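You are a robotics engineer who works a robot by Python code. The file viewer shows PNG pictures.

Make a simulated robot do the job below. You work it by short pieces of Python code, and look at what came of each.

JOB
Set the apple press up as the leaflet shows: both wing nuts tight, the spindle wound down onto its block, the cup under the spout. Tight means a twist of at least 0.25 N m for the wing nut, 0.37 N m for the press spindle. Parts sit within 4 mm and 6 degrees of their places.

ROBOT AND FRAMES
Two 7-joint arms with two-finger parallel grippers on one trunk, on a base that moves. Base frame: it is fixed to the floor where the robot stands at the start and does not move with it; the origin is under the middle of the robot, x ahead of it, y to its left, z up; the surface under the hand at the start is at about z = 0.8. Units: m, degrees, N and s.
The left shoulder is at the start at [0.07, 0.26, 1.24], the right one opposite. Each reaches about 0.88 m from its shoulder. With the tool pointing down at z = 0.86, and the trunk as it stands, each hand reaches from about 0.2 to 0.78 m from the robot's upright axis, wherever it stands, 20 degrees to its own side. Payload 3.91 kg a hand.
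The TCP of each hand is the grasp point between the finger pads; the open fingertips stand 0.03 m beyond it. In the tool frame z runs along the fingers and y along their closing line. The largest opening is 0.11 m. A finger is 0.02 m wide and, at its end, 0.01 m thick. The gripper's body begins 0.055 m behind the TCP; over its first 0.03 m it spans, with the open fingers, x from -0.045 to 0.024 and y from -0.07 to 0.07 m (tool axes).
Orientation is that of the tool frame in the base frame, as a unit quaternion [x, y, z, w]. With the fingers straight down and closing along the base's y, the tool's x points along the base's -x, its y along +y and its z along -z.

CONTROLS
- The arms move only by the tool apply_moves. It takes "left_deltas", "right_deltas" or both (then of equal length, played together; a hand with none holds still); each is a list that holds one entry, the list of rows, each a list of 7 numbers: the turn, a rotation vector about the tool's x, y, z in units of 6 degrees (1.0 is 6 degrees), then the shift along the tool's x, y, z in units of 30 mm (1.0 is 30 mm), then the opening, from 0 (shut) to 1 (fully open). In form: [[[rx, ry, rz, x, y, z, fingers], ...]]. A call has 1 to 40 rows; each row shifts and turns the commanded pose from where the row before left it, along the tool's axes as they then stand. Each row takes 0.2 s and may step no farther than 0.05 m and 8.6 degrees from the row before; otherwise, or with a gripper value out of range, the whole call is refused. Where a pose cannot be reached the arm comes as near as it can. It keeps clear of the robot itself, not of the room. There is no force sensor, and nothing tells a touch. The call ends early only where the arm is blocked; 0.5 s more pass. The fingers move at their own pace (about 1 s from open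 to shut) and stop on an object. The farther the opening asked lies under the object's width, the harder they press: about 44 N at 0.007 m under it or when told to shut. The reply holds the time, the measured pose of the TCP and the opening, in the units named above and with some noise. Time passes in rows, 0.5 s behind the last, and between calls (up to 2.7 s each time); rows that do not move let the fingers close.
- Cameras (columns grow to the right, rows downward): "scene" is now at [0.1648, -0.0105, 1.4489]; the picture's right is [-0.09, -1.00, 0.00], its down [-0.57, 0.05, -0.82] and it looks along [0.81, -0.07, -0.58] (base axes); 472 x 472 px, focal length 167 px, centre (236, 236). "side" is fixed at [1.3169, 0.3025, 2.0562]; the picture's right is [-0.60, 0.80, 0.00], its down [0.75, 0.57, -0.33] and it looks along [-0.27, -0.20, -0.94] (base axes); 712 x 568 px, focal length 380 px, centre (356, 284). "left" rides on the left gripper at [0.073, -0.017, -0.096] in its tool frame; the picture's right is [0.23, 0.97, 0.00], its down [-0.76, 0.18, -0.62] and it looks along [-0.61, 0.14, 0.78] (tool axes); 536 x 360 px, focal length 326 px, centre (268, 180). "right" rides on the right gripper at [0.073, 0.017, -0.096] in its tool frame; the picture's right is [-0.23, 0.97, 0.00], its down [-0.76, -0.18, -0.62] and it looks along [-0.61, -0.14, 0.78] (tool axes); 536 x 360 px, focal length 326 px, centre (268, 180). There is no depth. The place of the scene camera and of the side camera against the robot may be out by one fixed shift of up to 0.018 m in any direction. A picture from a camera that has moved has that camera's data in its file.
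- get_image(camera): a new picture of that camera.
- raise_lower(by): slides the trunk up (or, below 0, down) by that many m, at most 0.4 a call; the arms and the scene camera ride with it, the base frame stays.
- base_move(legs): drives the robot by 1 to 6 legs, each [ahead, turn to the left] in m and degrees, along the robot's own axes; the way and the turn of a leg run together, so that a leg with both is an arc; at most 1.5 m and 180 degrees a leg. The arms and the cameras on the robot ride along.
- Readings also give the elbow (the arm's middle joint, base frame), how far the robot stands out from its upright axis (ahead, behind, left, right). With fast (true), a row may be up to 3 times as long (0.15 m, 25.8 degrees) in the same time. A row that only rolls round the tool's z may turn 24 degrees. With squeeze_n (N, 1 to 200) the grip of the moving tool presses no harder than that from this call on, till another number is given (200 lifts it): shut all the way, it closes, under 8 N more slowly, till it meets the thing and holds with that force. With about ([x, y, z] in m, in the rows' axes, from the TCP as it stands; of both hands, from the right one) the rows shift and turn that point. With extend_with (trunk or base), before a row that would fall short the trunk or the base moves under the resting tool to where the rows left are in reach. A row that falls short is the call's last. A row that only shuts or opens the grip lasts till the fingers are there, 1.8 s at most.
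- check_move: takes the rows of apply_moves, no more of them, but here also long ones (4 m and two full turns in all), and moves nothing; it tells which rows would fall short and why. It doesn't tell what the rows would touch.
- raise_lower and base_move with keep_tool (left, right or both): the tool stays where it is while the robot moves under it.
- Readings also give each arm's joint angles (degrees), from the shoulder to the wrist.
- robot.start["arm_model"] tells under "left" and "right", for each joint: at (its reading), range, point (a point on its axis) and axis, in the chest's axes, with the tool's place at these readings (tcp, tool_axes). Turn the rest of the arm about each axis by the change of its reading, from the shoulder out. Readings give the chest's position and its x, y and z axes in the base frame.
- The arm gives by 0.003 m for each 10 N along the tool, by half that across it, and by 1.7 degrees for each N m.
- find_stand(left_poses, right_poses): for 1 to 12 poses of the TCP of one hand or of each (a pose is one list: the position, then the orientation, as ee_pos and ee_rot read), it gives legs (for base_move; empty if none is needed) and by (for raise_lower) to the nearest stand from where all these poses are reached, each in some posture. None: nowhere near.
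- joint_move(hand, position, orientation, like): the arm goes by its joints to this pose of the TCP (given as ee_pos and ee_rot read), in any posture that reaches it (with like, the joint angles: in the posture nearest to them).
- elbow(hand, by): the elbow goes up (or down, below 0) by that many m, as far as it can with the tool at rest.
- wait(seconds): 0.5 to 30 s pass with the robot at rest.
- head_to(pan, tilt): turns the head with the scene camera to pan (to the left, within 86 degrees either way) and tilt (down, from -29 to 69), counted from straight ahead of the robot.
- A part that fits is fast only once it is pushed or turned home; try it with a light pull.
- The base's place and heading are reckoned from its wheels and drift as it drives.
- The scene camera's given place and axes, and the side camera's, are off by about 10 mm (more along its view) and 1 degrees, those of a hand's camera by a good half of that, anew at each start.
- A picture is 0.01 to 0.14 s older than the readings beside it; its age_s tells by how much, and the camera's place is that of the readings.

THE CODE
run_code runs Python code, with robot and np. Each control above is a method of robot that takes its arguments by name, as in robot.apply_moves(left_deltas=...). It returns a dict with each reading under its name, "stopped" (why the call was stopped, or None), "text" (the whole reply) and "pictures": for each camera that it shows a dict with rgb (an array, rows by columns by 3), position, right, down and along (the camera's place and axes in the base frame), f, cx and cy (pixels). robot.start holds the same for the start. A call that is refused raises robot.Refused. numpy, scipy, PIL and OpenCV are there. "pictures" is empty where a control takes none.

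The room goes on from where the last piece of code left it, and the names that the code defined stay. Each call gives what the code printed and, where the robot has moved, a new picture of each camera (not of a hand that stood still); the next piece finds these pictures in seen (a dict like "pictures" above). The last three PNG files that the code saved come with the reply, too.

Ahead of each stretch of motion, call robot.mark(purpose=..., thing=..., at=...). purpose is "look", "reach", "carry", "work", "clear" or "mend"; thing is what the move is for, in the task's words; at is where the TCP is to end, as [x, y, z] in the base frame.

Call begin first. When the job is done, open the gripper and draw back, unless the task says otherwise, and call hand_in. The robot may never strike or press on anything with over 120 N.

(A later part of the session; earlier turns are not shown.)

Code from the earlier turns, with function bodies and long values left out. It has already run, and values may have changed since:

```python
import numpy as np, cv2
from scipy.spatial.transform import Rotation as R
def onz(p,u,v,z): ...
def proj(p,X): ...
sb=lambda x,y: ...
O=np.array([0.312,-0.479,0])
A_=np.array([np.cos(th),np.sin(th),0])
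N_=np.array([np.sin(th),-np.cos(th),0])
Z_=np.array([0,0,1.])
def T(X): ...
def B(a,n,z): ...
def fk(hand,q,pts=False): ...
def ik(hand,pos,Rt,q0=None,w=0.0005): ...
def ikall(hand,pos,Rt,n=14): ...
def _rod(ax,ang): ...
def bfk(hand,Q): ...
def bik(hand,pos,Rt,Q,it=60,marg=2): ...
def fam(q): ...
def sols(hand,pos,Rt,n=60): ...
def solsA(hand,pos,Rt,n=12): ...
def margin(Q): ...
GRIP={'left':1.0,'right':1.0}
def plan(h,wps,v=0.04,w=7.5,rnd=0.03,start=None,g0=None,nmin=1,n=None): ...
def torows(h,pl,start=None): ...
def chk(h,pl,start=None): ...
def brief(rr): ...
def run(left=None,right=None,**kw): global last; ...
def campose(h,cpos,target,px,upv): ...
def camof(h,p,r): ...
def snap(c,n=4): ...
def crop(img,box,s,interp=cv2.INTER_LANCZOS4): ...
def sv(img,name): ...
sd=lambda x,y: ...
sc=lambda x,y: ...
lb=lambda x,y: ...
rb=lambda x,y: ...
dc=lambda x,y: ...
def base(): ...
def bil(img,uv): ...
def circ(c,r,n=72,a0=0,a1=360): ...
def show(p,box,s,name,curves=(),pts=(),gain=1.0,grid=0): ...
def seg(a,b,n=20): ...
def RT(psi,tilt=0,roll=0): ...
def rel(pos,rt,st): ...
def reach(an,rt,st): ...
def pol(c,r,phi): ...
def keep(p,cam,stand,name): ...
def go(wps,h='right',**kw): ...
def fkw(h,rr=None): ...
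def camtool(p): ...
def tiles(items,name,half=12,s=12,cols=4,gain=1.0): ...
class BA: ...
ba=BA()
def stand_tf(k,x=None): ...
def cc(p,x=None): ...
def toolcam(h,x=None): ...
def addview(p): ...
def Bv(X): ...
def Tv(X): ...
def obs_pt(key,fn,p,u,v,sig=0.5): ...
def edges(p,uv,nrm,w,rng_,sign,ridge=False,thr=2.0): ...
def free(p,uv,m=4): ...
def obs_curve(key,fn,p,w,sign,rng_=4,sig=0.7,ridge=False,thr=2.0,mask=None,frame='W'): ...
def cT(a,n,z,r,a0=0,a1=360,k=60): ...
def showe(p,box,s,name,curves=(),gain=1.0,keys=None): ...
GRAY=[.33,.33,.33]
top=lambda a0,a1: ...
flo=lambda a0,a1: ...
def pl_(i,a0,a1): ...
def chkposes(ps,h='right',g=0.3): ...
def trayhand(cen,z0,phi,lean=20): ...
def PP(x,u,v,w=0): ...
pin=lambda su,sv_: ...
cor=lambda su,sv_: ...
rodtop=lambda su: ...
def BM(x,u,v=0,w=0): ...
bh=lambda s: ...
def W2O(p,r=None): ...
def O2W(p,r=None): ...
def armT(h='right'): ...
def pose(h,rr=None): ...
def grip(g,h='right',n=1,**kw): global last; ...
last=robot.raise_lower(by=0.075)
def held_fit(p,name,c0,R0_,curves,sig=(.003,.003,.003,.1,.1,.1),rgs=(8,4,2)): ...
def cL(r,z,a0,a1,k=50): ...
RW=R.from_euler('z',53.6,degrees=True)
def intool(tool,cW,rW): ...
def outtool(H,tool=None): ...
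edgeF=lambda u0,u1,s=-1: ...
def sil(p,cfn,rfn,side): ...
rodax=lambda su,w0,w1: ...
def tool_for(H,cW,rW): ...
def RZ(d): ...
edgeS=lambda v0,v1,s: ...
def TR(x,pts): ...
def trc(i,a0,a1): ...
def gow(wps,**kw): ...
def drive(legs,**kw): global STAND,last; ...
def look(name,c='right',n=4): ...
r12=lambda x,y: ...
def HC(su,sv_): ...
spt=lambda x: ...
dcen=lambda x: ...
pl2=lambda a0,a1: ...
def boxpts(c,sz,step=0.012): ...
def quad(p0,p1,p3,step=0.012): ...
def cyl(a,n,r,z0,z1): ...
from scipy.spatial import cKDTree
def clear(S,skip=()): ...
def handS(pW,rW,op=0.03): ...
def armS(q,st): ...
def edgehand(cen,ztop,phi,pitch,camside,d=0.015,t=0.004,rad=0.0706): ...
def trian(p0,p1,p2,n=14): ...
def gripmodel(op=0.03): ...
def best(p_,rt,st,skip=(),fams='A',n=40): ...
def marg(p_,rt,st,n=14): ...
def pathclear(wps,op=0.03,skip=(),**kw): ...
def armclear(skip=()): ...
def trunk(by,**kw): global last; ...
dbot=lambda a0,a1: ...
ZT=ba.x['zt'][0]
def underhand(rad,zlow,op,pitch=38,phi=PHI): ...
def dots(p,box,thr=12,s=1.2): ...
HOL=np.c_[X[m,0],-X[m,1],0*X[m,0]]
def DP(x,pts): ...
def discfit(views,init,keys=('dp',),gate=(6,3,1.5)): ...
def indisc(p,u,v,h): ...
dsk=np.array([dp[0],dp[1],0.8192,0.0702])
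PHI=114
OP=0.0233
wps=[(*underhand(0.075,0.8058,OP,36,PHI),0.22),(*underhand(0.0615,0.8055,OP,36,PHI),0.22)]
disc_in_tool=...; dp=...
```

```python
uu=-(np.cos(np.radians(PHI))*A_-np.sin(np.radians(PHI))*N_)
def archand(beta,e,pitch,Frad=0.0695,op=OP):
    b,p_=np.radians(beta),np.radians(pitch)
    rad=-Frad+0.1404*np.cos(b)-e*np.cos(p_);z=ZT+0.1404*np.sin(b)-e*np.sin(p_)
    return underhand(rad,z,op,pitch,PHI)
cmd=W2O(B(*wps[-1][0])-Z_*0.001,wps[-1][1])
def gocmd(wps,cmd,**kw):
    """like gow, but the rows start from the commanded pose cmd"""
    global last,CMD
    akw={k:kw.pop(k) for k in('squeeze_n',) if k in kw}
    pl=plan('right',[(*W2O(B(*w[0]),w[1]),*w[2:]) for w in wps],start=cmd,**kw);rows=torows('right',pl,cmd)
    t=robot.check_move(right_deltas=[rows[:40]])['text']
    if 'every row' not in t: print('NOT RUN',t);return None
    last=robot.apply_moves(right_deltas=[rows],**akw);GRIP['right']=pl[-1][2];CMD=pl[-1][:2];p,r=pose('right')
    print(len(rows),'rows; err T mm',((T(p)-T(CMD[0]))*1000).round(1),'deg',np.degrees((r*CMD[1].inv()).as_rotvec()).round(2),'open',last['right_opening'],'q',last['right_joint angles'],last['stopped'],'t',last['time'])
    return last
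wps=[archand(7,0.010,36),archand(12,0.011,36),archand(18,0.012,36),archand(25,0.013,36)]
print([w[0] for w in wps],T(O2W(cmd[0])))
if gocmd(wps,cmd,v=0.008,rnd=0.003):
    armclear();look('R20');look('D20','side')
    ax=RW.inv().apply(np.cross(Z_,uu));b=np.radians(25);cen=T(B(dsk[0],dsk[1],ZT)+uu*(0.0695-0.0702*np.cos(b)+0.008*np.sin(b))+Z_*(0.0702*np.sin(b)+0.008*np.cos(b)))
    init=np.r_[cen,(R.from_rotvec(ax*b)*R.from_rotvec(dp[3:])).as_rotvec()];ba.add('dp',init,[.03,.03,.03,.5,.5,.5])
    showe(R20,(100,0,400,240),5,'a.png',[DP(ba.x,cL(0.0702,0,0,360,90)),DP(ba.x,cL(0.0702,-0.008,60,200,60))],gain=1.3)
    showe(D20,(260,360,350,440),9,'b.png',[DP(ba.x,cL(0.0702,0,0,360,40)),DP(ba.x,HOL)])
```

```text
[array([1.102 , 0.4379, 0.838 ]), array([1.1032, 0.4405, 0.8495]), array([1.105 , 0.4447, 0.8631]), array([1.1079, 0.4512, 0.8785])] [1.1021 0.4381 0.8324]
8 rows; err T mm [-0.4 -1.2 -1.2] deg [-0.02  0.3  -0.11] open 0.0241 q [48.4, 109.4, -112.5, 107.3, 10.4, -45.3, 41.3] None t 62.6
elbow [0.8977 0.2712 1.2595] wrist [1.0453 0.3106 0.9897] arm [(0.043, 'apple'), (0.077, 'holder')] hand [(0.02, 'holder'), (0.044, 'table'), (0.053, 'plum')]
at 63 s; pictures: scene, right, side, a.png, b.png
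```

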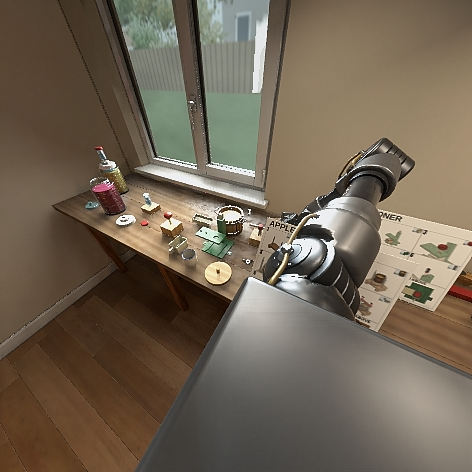

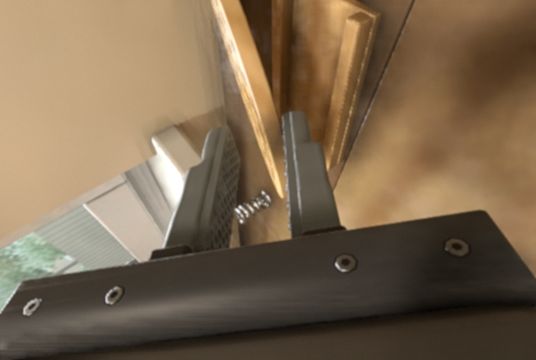

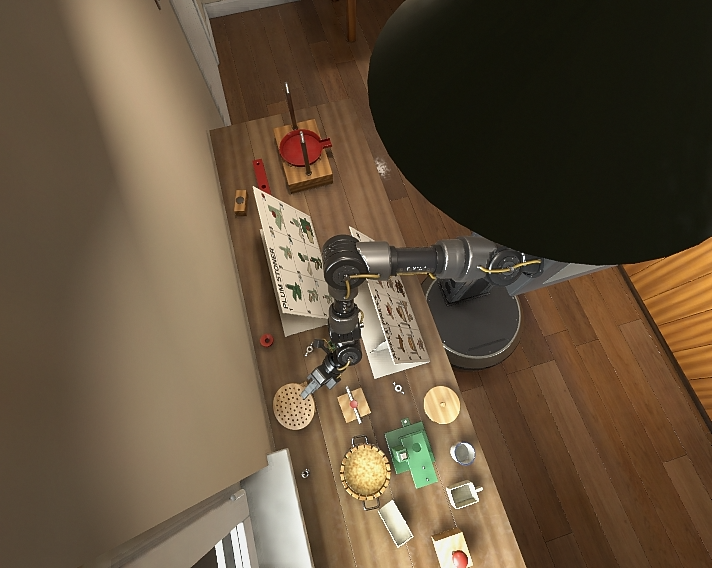

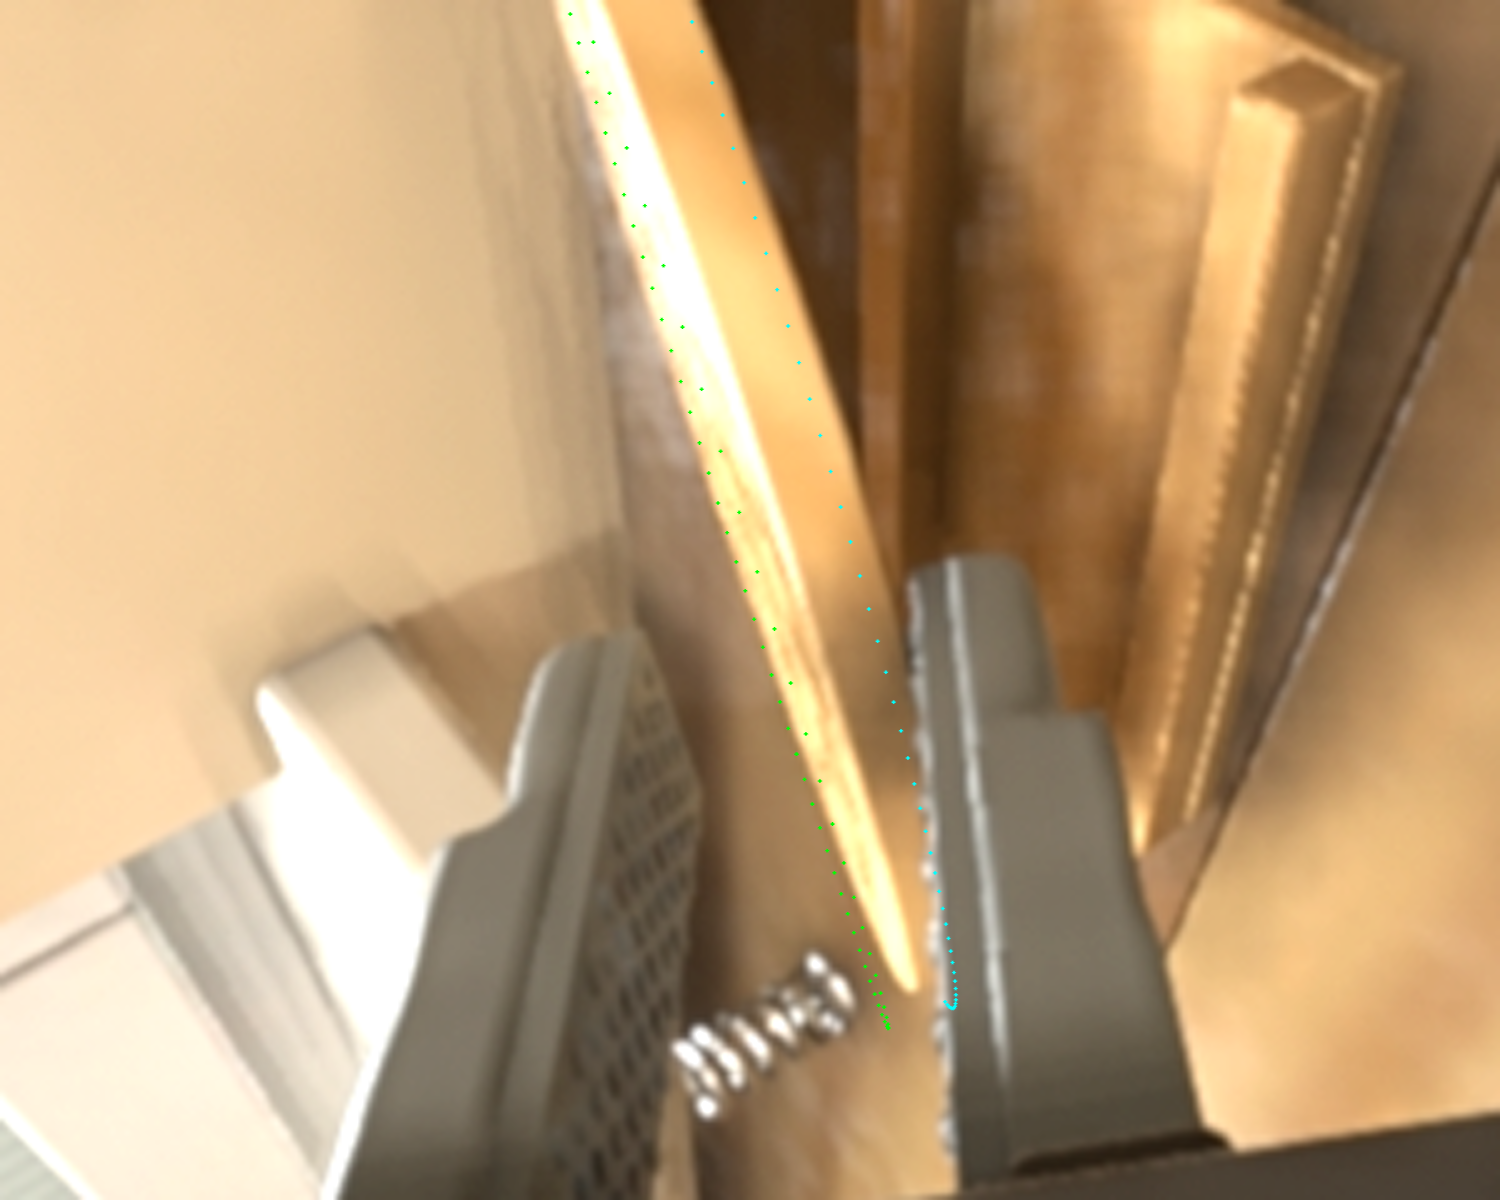

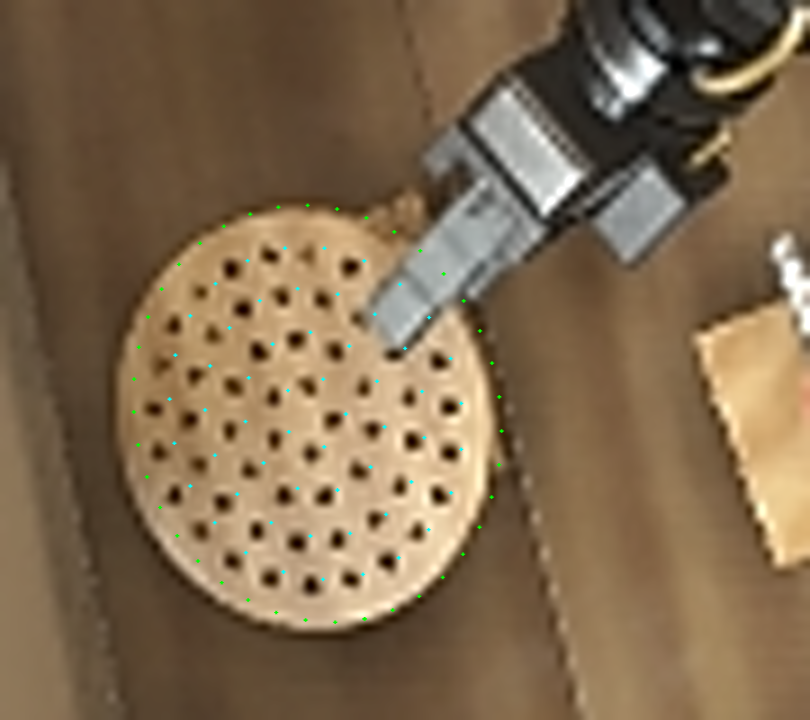

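```python
def discfit2(pH,pD,init,curves,rgs=(5,3,2),gates=(2,1.3,1)):
    ba.add('dp',init,[.03,.03,.03,.5,.5,.5]);ks=[]
    D=dots(pD,(262,380,325,432),25,1.0)
    for rg,gt in zip(rgs,gates):
        uv=proj(cc(pD),Bv(DP(ba.x,HOL)));dd,i=cKDTree(D).query(uv);ok=dd<gt
        ba.obs['holD']=lambda x,ok=ok,t=D[i[ok]]:(proj(cc(pD,x),Bv(DP(x,HOL[ok])))-t)/1.2;ks=['holD']
        for j,(pts,w,sg) in enumerate(curves):
            obs_curve(f'de{j}',lambda x,pts=pts:DP(x,pts),pH,w,sg,rg);ks+=[k for k in[f'de{j}@{pH["name"]}'] if k in ba.obs]
        ba.solve(['dp'],ks,verbose=rg==rgs[-1])
    print('holes',ok.sum());ba.p('dp')
    im=showe(pH,(100,0,400,240),5,None,[DP(ba.x,cL(0.0702,0,0,360,90)),DP(ba.x,cL(0.0702,-0.008,0,360,90))],gain=1.2)
    for k in ks: ba.obs.pop(k)
    return ba.x['dp'].copy(),im
init2=init.copy();init2[:3]+=[0.002,0.005,-0.002]
dp,im=discfit2(R20,D20,init2,[(cL(0.0702,0,-60,20),GRAY,0),(cL(0.0702,-0.008,125,170),[1,0,0],0),(cL(0.0702,0,70,170),[0,.3,.7],0)]);sv(im,'a.png')
disc_in_tool(dp,*O2W(*camtool(R20)))
def lowpt(dp):
    ba.x['dp']=dp;e=DP(ba.x,cL(0.0702,-0.008,0,360,721));nn=T(O+(RW*R.from_rotvec(dp[3:])).apply([0,0,1]))
    print('lowest',e[e[:,2].argmin()],'max n',e[:,1].max().round(4),'tilt',np.degrees(np.arccos(nn[2])).round(1),'phi',np.degrees(np.arctan2(nn[1],-nn[0])).round(1));return e[e[:,2].argmin()]
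Fp=lowpt(dp)
```

```text
rms {'holD': 0.1, 'de0@R20': 0.2, 'de1@R20': 1.6, 'de2@R20': 0.6}
holes 54
dp [ 1.1386  0.5232  0.8344  0.3686  0.2227 -0.0517] +- [0.0005 0.0005 0.0003 0.0028 0.0029 0.0117]
nearest bottom edge in tool [0.0034 0.0085 0.0217] overlap 0.0083 angle to pads [-11.7  -2.3] lower pad y 0.013049999999999999
lowest [1.1684 0.5758 0.7978] max n 0.5857 tilt 24.7 phi 119.6
at 63 s; pictures: a.png
```

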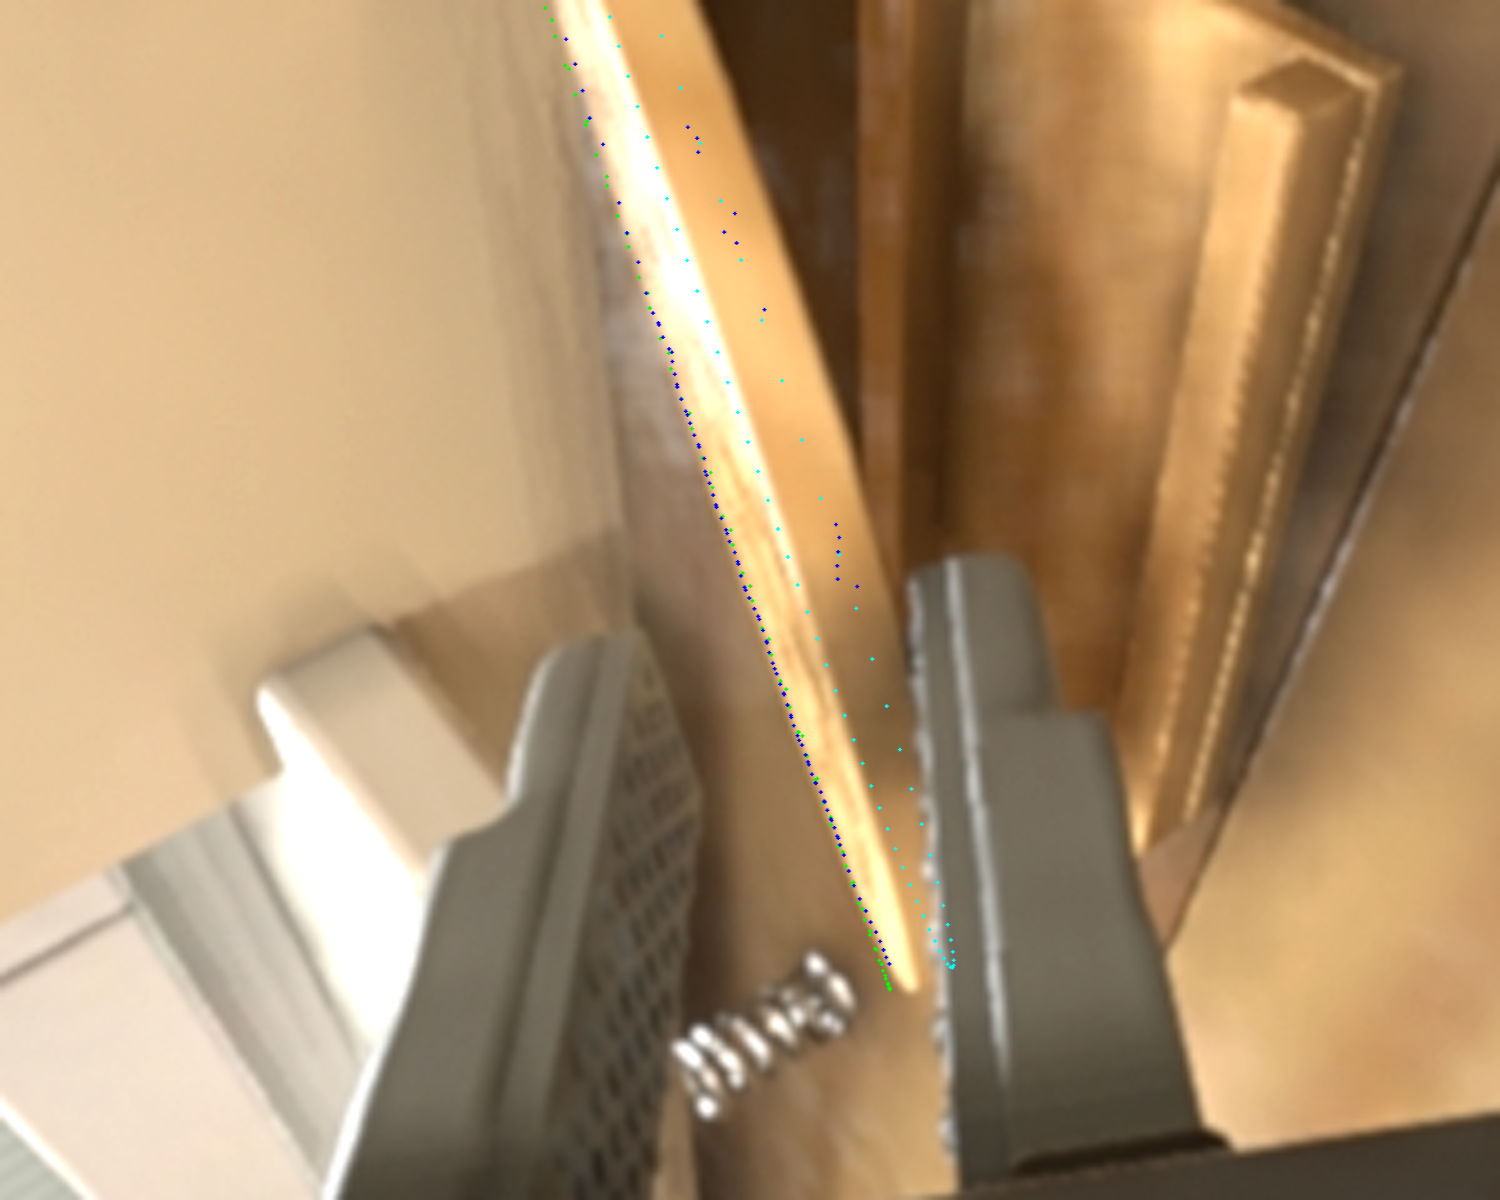

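```python
wps=[archand(30,0.0095,36,0.074),archand(36,0.011,37,0.074),archand(43,0.012,44,0.074),archand(50,0.014,51,0.074),archand(58,0.016,59,0.074),archand(58,0.034,59,0.074)]
print(pathclear(wps))
if gocmd(wps,CMD,v=0.009,w=3.5,rnd=0.003):
    armclear();look('R21');look('D21','side')
    b=np.radians(58);cen=T(B(dsk[0],dsk[1],ZT)+uu*(0.076-0.0702*np.cos(b)+0.008*np.sin(b))+Z_*(0.0702*np.sin(b)+0.008*np.cos(b)))
    init=np.r_[cen,(R.from_rotvec(ax*b)*R.from_rotvec([0,0,-0.07])).as_rotvec()];ba.add('dp',init,[.03,.03,.03,.5,.5,.5])
    showe(R21,(100,0,400,260),5,'a.png',[DP(ba.x,cL(0.0702,0,0,360,90)),DP(ba.x,cL(0.0702,-0.008,0,360,90))],gain=1.3)
    showe(D21,(260,360,350,440),9,'b.png',[DP(ba.x,cL(0.0702,0,0,360,40)),DP(ba.x,HOL)])
```

```text
[(0.016, 'holder'), (0.056, 'plum'), (0.056, 'table'), (0.065, 'apple')]
14 rows; err T mm [ 0.4 -0.1 -2.2] deg [ 0.18  0.02 -0.32] open 0.0241 q [49.3, 107.4, -84.2, 82.7, -36.4, -7.3, 47.0] None t 65.8
elbow [0.9188 0.2755 1.2622] wrist [1.0999 0.4315 1.0816] arm [(0.123, 'apple'), (0.124, 'plum')] hand [(0.072, 'wall'), (0.081, 'holder'), (0.084, 'table')]
at 66 s; pictures: scene, right, side, a.png, b.png
```

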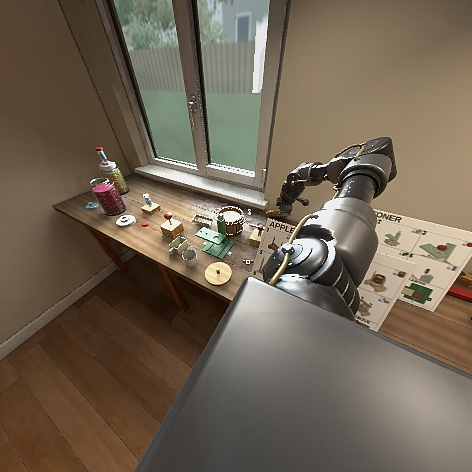

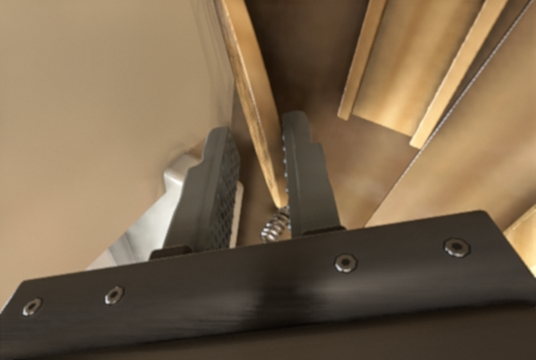

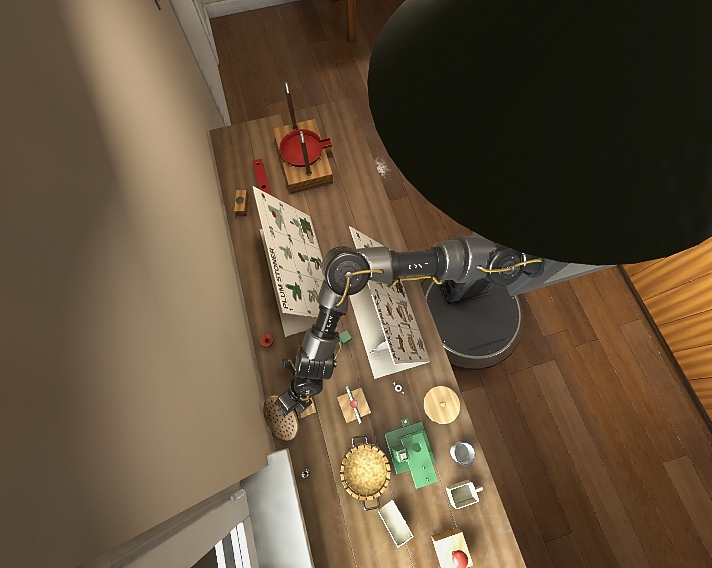

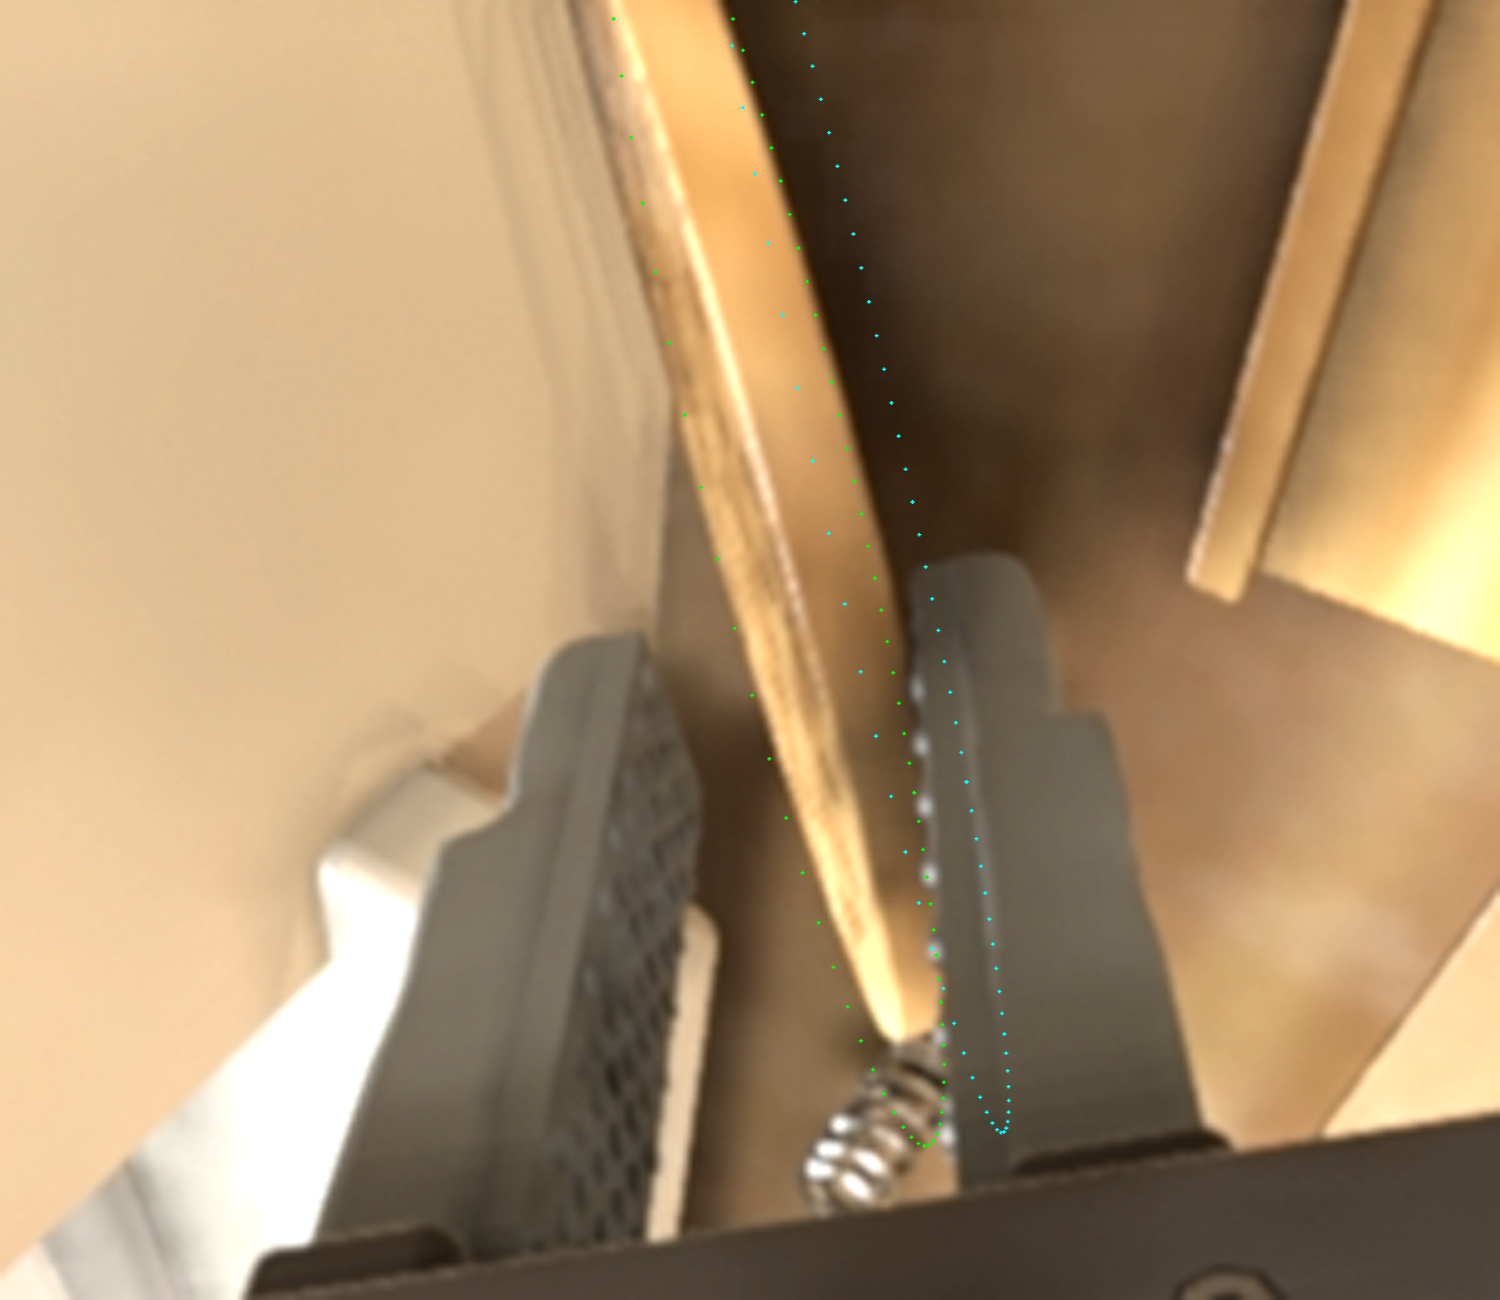

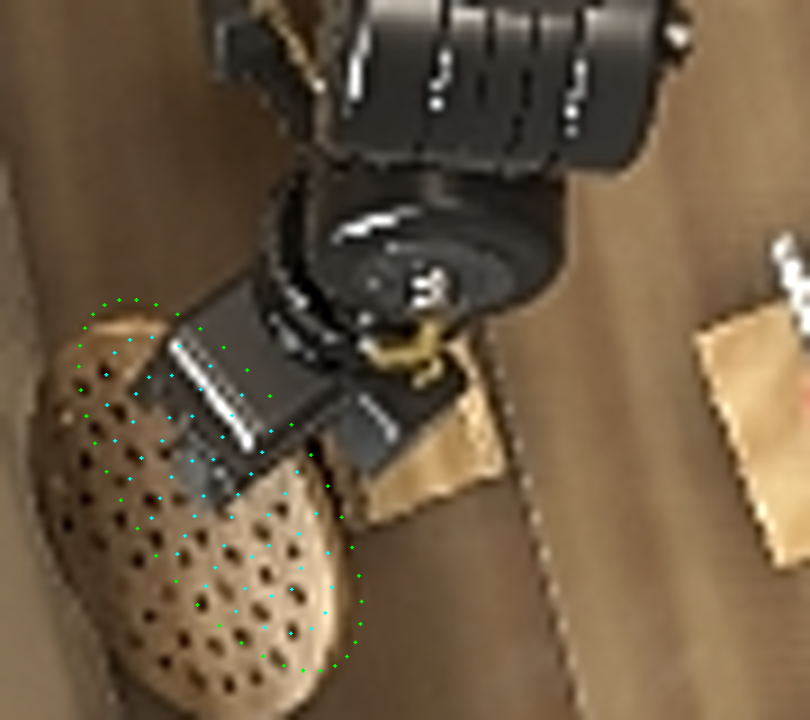

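```python
ba.add('dth',[0.008],0.002)
def discman(items,init):
    ba.add('dp',init,[.03,.03,.03,.5,.5,.5])
    def f(x):
        o=[]
        for p,u,which in items:
            c_=proj(cc(p,x),Bv(DP(x,cL(0.0702,-which*x['dth'][0],0,360,721))));dd,i=cKDTree(c_).query(u);tg=np.gradient(c_,axis=0)[i];tg/=np.linalg.norm(tg,axis=1,keepdims=True)
            o.append(np.cross(tg,u-c_[i])/0.6)
        e=DP(x,cL(0.0702,-x['dth'][0],0,360,721));o.append([(e[:,2].min()-ZT)/0.001])
        return np.concatenate(o)
    ba.obs['man']=f;ba.solve(['dp','dth'],['man']);ba.obs.pop('man');ba.p('dp','dth');return ba.x['dp'].copy()
h5=lambda L:np.array(L)/5+[100,0]
s9=lambda L:np.array(L)/9+[260,360]
b=np.radians(49);cen=T(B(dsk[0],dsk[1],ZT)+uu*(0.098-0.0702*np.cos(b)+0.008*np.sin(b))+Z_*(0.0702*np.sin(b)+0.008*np.cos(b)))
init=np.r_[cen,(R.from_rotvec(ax*b)*R.from_rotvec([0,0,-0.07])).as_rotvec()]
dp=discman([(R21,h5([(570,5),(626,220),(680,420),(750,660),(830,900),(872,1010),(895,1040),(625,15),(680,185),(745,400),(800,600),(850,800),(890,960)]),0),
            (R21,h5([(728,5),(790,200),(850,410),(893,580)]),1),(D21,s9([(35,440),(50,540),(110,650),(170,705),(290,700),(338,590),(320,490),(130,328),(70,345)]),0)],init)
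tp,tr=O2W(*camtool(R21));disc_in_tool(dp,tp,tr);Fp=lowpt(dp)
showe(R21,(100,0,400,260),5,'a.png',[DP(ba.x,cL(0.0702,0,0,360,90)),DP(ba.x,cL(0.0702,-ba.x['dth'][0],0,360,90))],gain=1.3)
showe(D21,(255,385,320,450),12,'b.png',[DP(ba.x,cL(0.0702,0,0,360,40)),DP(ba.x,HOL)]);
```

```text
rms {'man': 0.7}
dp [ 1.1606  0.5677  0.8552  0.7404  0.324  -0.0774] +- [0.0008 0.0005 0.0006 0.0759 0.1797 0.4559]
dth [0.0078] +- [0.0002]
nearest bottom edge in tool [0.0005 0.0125 0.0141] overlap 0.0159 angle to pads [-12.7   1.6] lower pad y 0.013049999999999999
lowest [1.1761 0.6075 0.7989] max n 0.6142 tilt 46.3 phi 111.3
at 66 s; pictures: a.png, b.png
```

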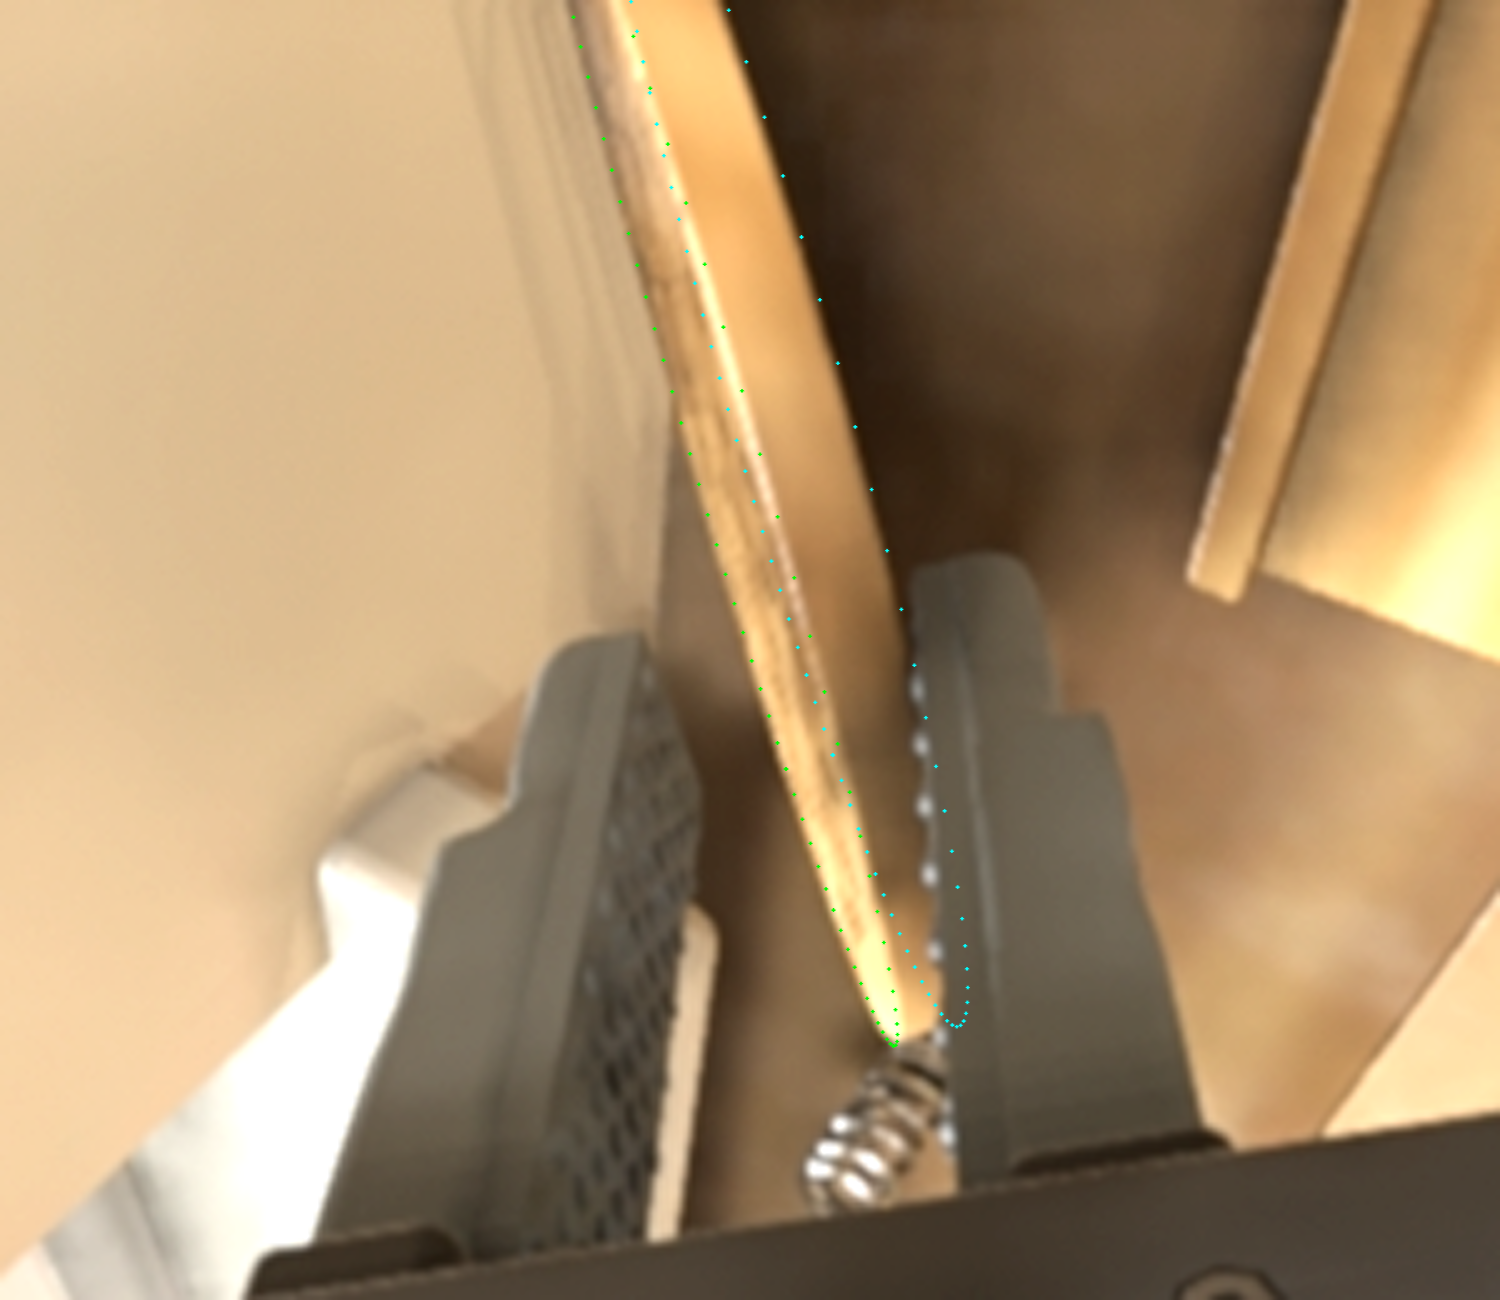

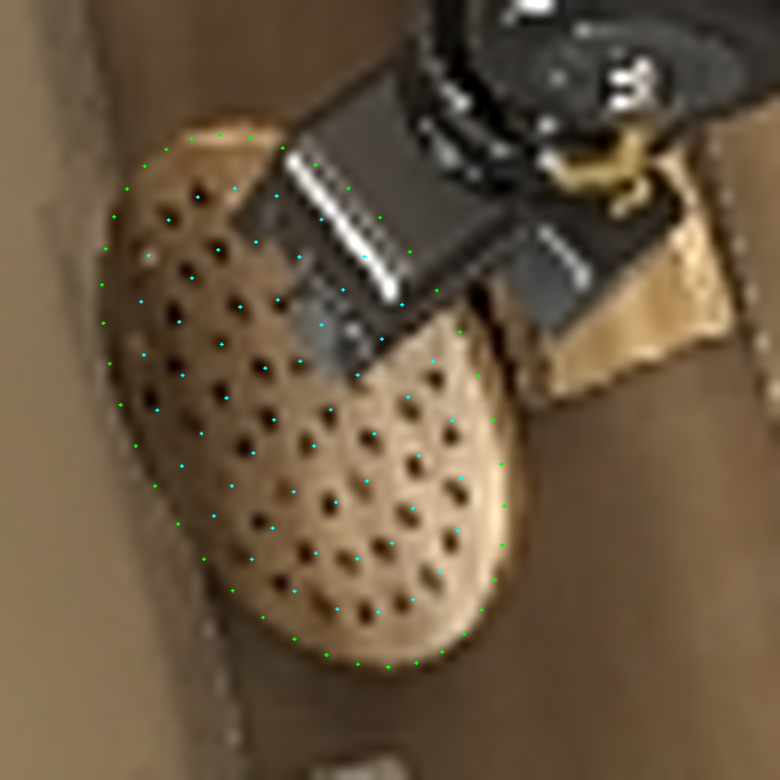

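```python
ph=112.0;u2=-(np.cos(np.radians(ph))*A_-np.sin(np.radians(ph))*N_);b=np.radians(49.8)
zt_=u2*np.cos(b)-Z_*np.sin(b);upv=u2*np.sin(b)+Z_*np.cos(b)
tip=B(*Fp)+upv*0.004-zt_*(0.1404-0.0175);rt=R.from_matrix(np.c_[np.cross(-upv,zt_),-upv,zt_]);pt=tip-zt_*0.03
# where the disc's edge will be against the open lower finger
M=RW*R.from_rotvec(dp[3:]);Pb=rt.inv().apply(B(*dp[:3])+M.apply(cL(0.0702,-0.008,0,360,721))-pt);print(Pb[Pb[:,2].argmin()],T(pt),T(tp))
if gocmd([(T(pt),rt)],(*W2O(tp,tr),),v=0.005,w=2.5):
    grip(0.0)
    look('R22');look('D22','side');show(R22,(100,0,400,260),5,'a.png',gain=1.2)
```

```text
[-0.0005  0.0126  0.0128] [1.1403 0.5189 0.9183] [1.1409 0.5208 0.9189]
6 rows; err T mm [-1.6  0.   0.6] deg [-0.08  0.52  0.32] open 0.0241 q [49.8, 109.1, -89.5, 89.6, -27.2, -18.9, 49.8] None t 67.1
opening 0.0071 stopped None T [1.1384 0.5195 0.9183]
at 68 s; pictures: scene, right, side, a.png
```

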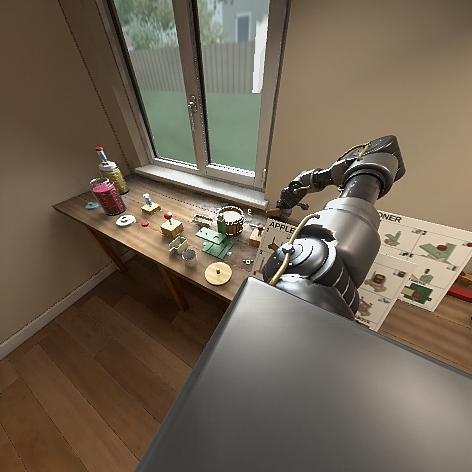

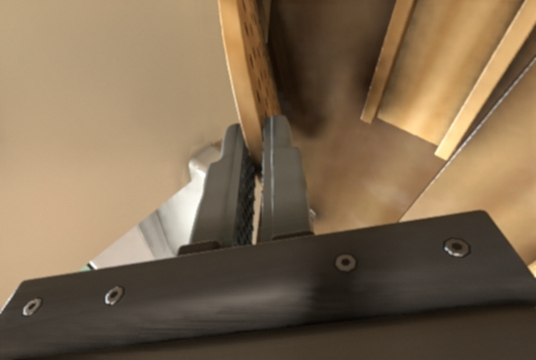

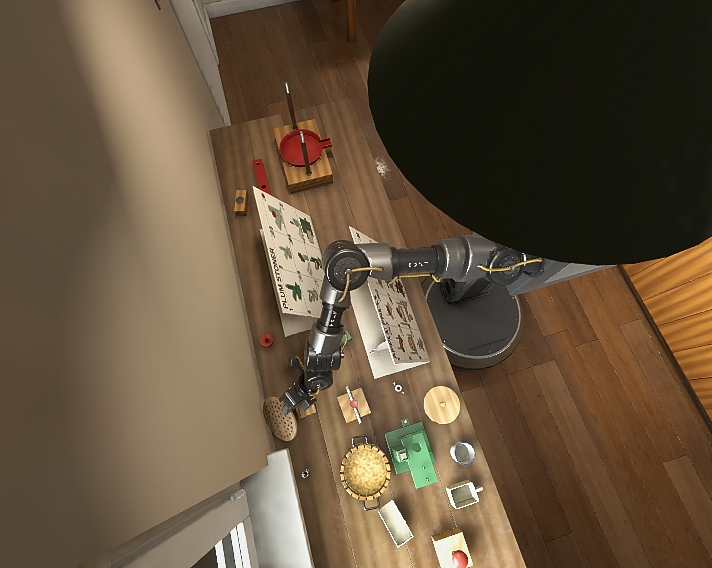

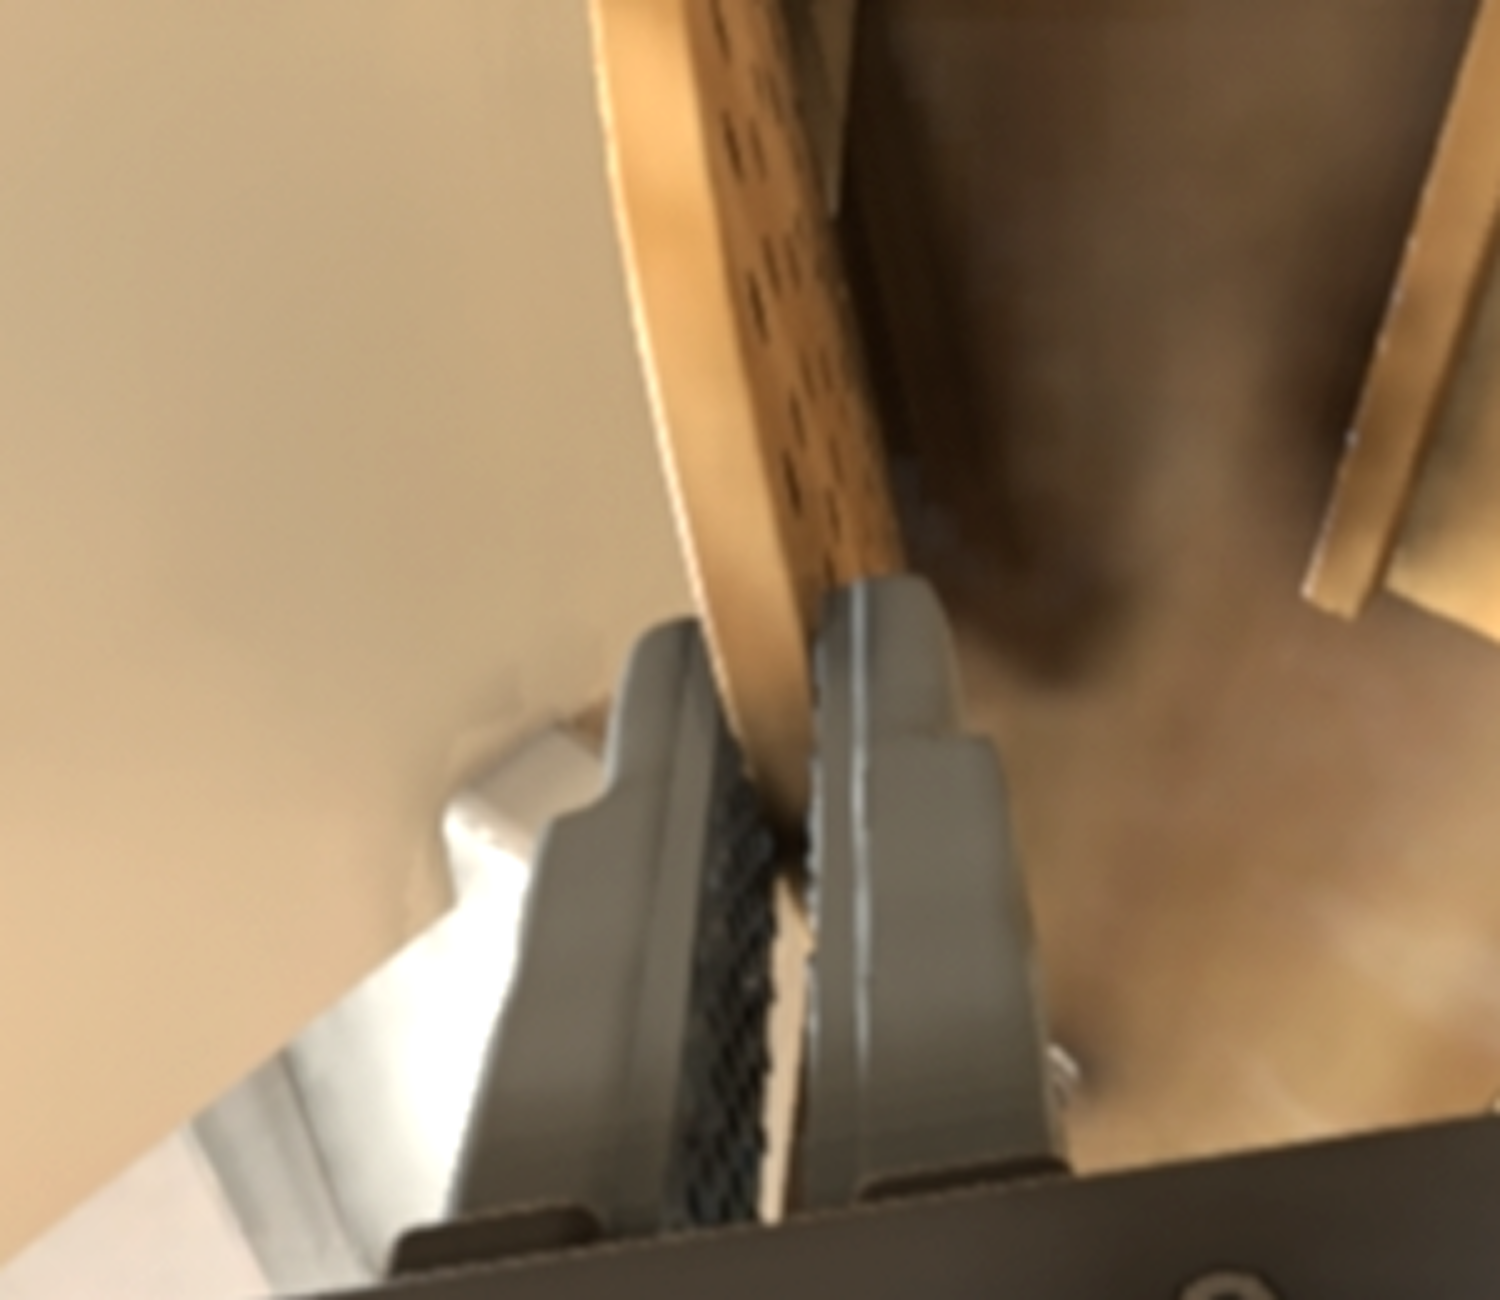

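```python
def sideR(phi,pitch):
    u=-(np.cos(np.radians(phi))*A_-np.sin(np.radians(phi))*N_);p_=np.radians(pitch);z=u*np.cos(p_)-Z_*np.sin(p_);y=-(u*np.sin(p_)+Z_*np.cos(p_))
    return R.from_matrix(np.c_[np.cross(y,z),y,z])
robot.mark(purpose='carry',thing='drain grid',at=list(B(0.247,0.175,0.9)))
for cz in(1.2,1.28,1.33):
    print(cz,[marg(*edgehand((0.247,0.257),z,90,pt_,-1),(0.1,-0.62,-0.9,cz))[0].round() for z,pt_ in((0.895,10),(0.95,20),(1.05,30),(1.19,35))])
wps=[((1.132,0.495,0.95),sideR(110,50)),((1.11,0.46,1.05),sideR(102,44)),((1.07,0.43,1.135),sideR(90,35))]
print(pathclear(wps))
if gow(wps,v=0.03,w=5):
    trunk(0.075);armclear()
    look('R23')
    sv(np.hstack([crop(R22['rgb'],(180,0,330,200),5),crop(R23['rgb'],(180,0,330,200),5)]),'a.png')
```

```text
1.2 [np.float64(22.0), np.float64(16.0), np.float64(20.0), np.float64(8.0)]
1.28 [np.float64(23.0), np.float64(26.0), np.float64(24.0), np.float64(14.0)]
1.33 [np.float64(25.0), np.float64(34.0), np.float64(28.0), np.float64(20.0)]
[(0.068, 'holder'), (0.084, 'plum'), (0.09, 'wall'), (0.098, 'apple')]
right 10 rows; err mm [1.6 0.4 0.4] deg [-0.1   0.4   0.18]
t 70.5 stopped None base [0.5747, 0.4755, 52.8] chest 1.2048
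  left T [ 1.4451 -0.6788  1.1128] [-0.042, 0.974, 0.068, 0.21] open 0.1099 q [-33.9, 129.8, 37.7, 119.3, -46.8, 13.1, 108.2]
  right T [1.0768 0.4333 1.1355] [-0.405, 0.79, -0.411, 0.207] open 0.007 q [36.0, 130.7, -53.4, 123.0, -71.2, -32.9, 97.7]
chest 1.2781 None [1.0709 0.4311 1.2106]
elbow [0.8619 0.2067 1.4753] wrist [1.0711 0.2765 1.3206] arm [(0.217, 'apple'), (0.3, 'wall')] hand [(0.16, 'wall'), (0.187, 'apple'), (0.195, 'plum')]
at 72 s; pictures: scene, right, left, side, a.png
```

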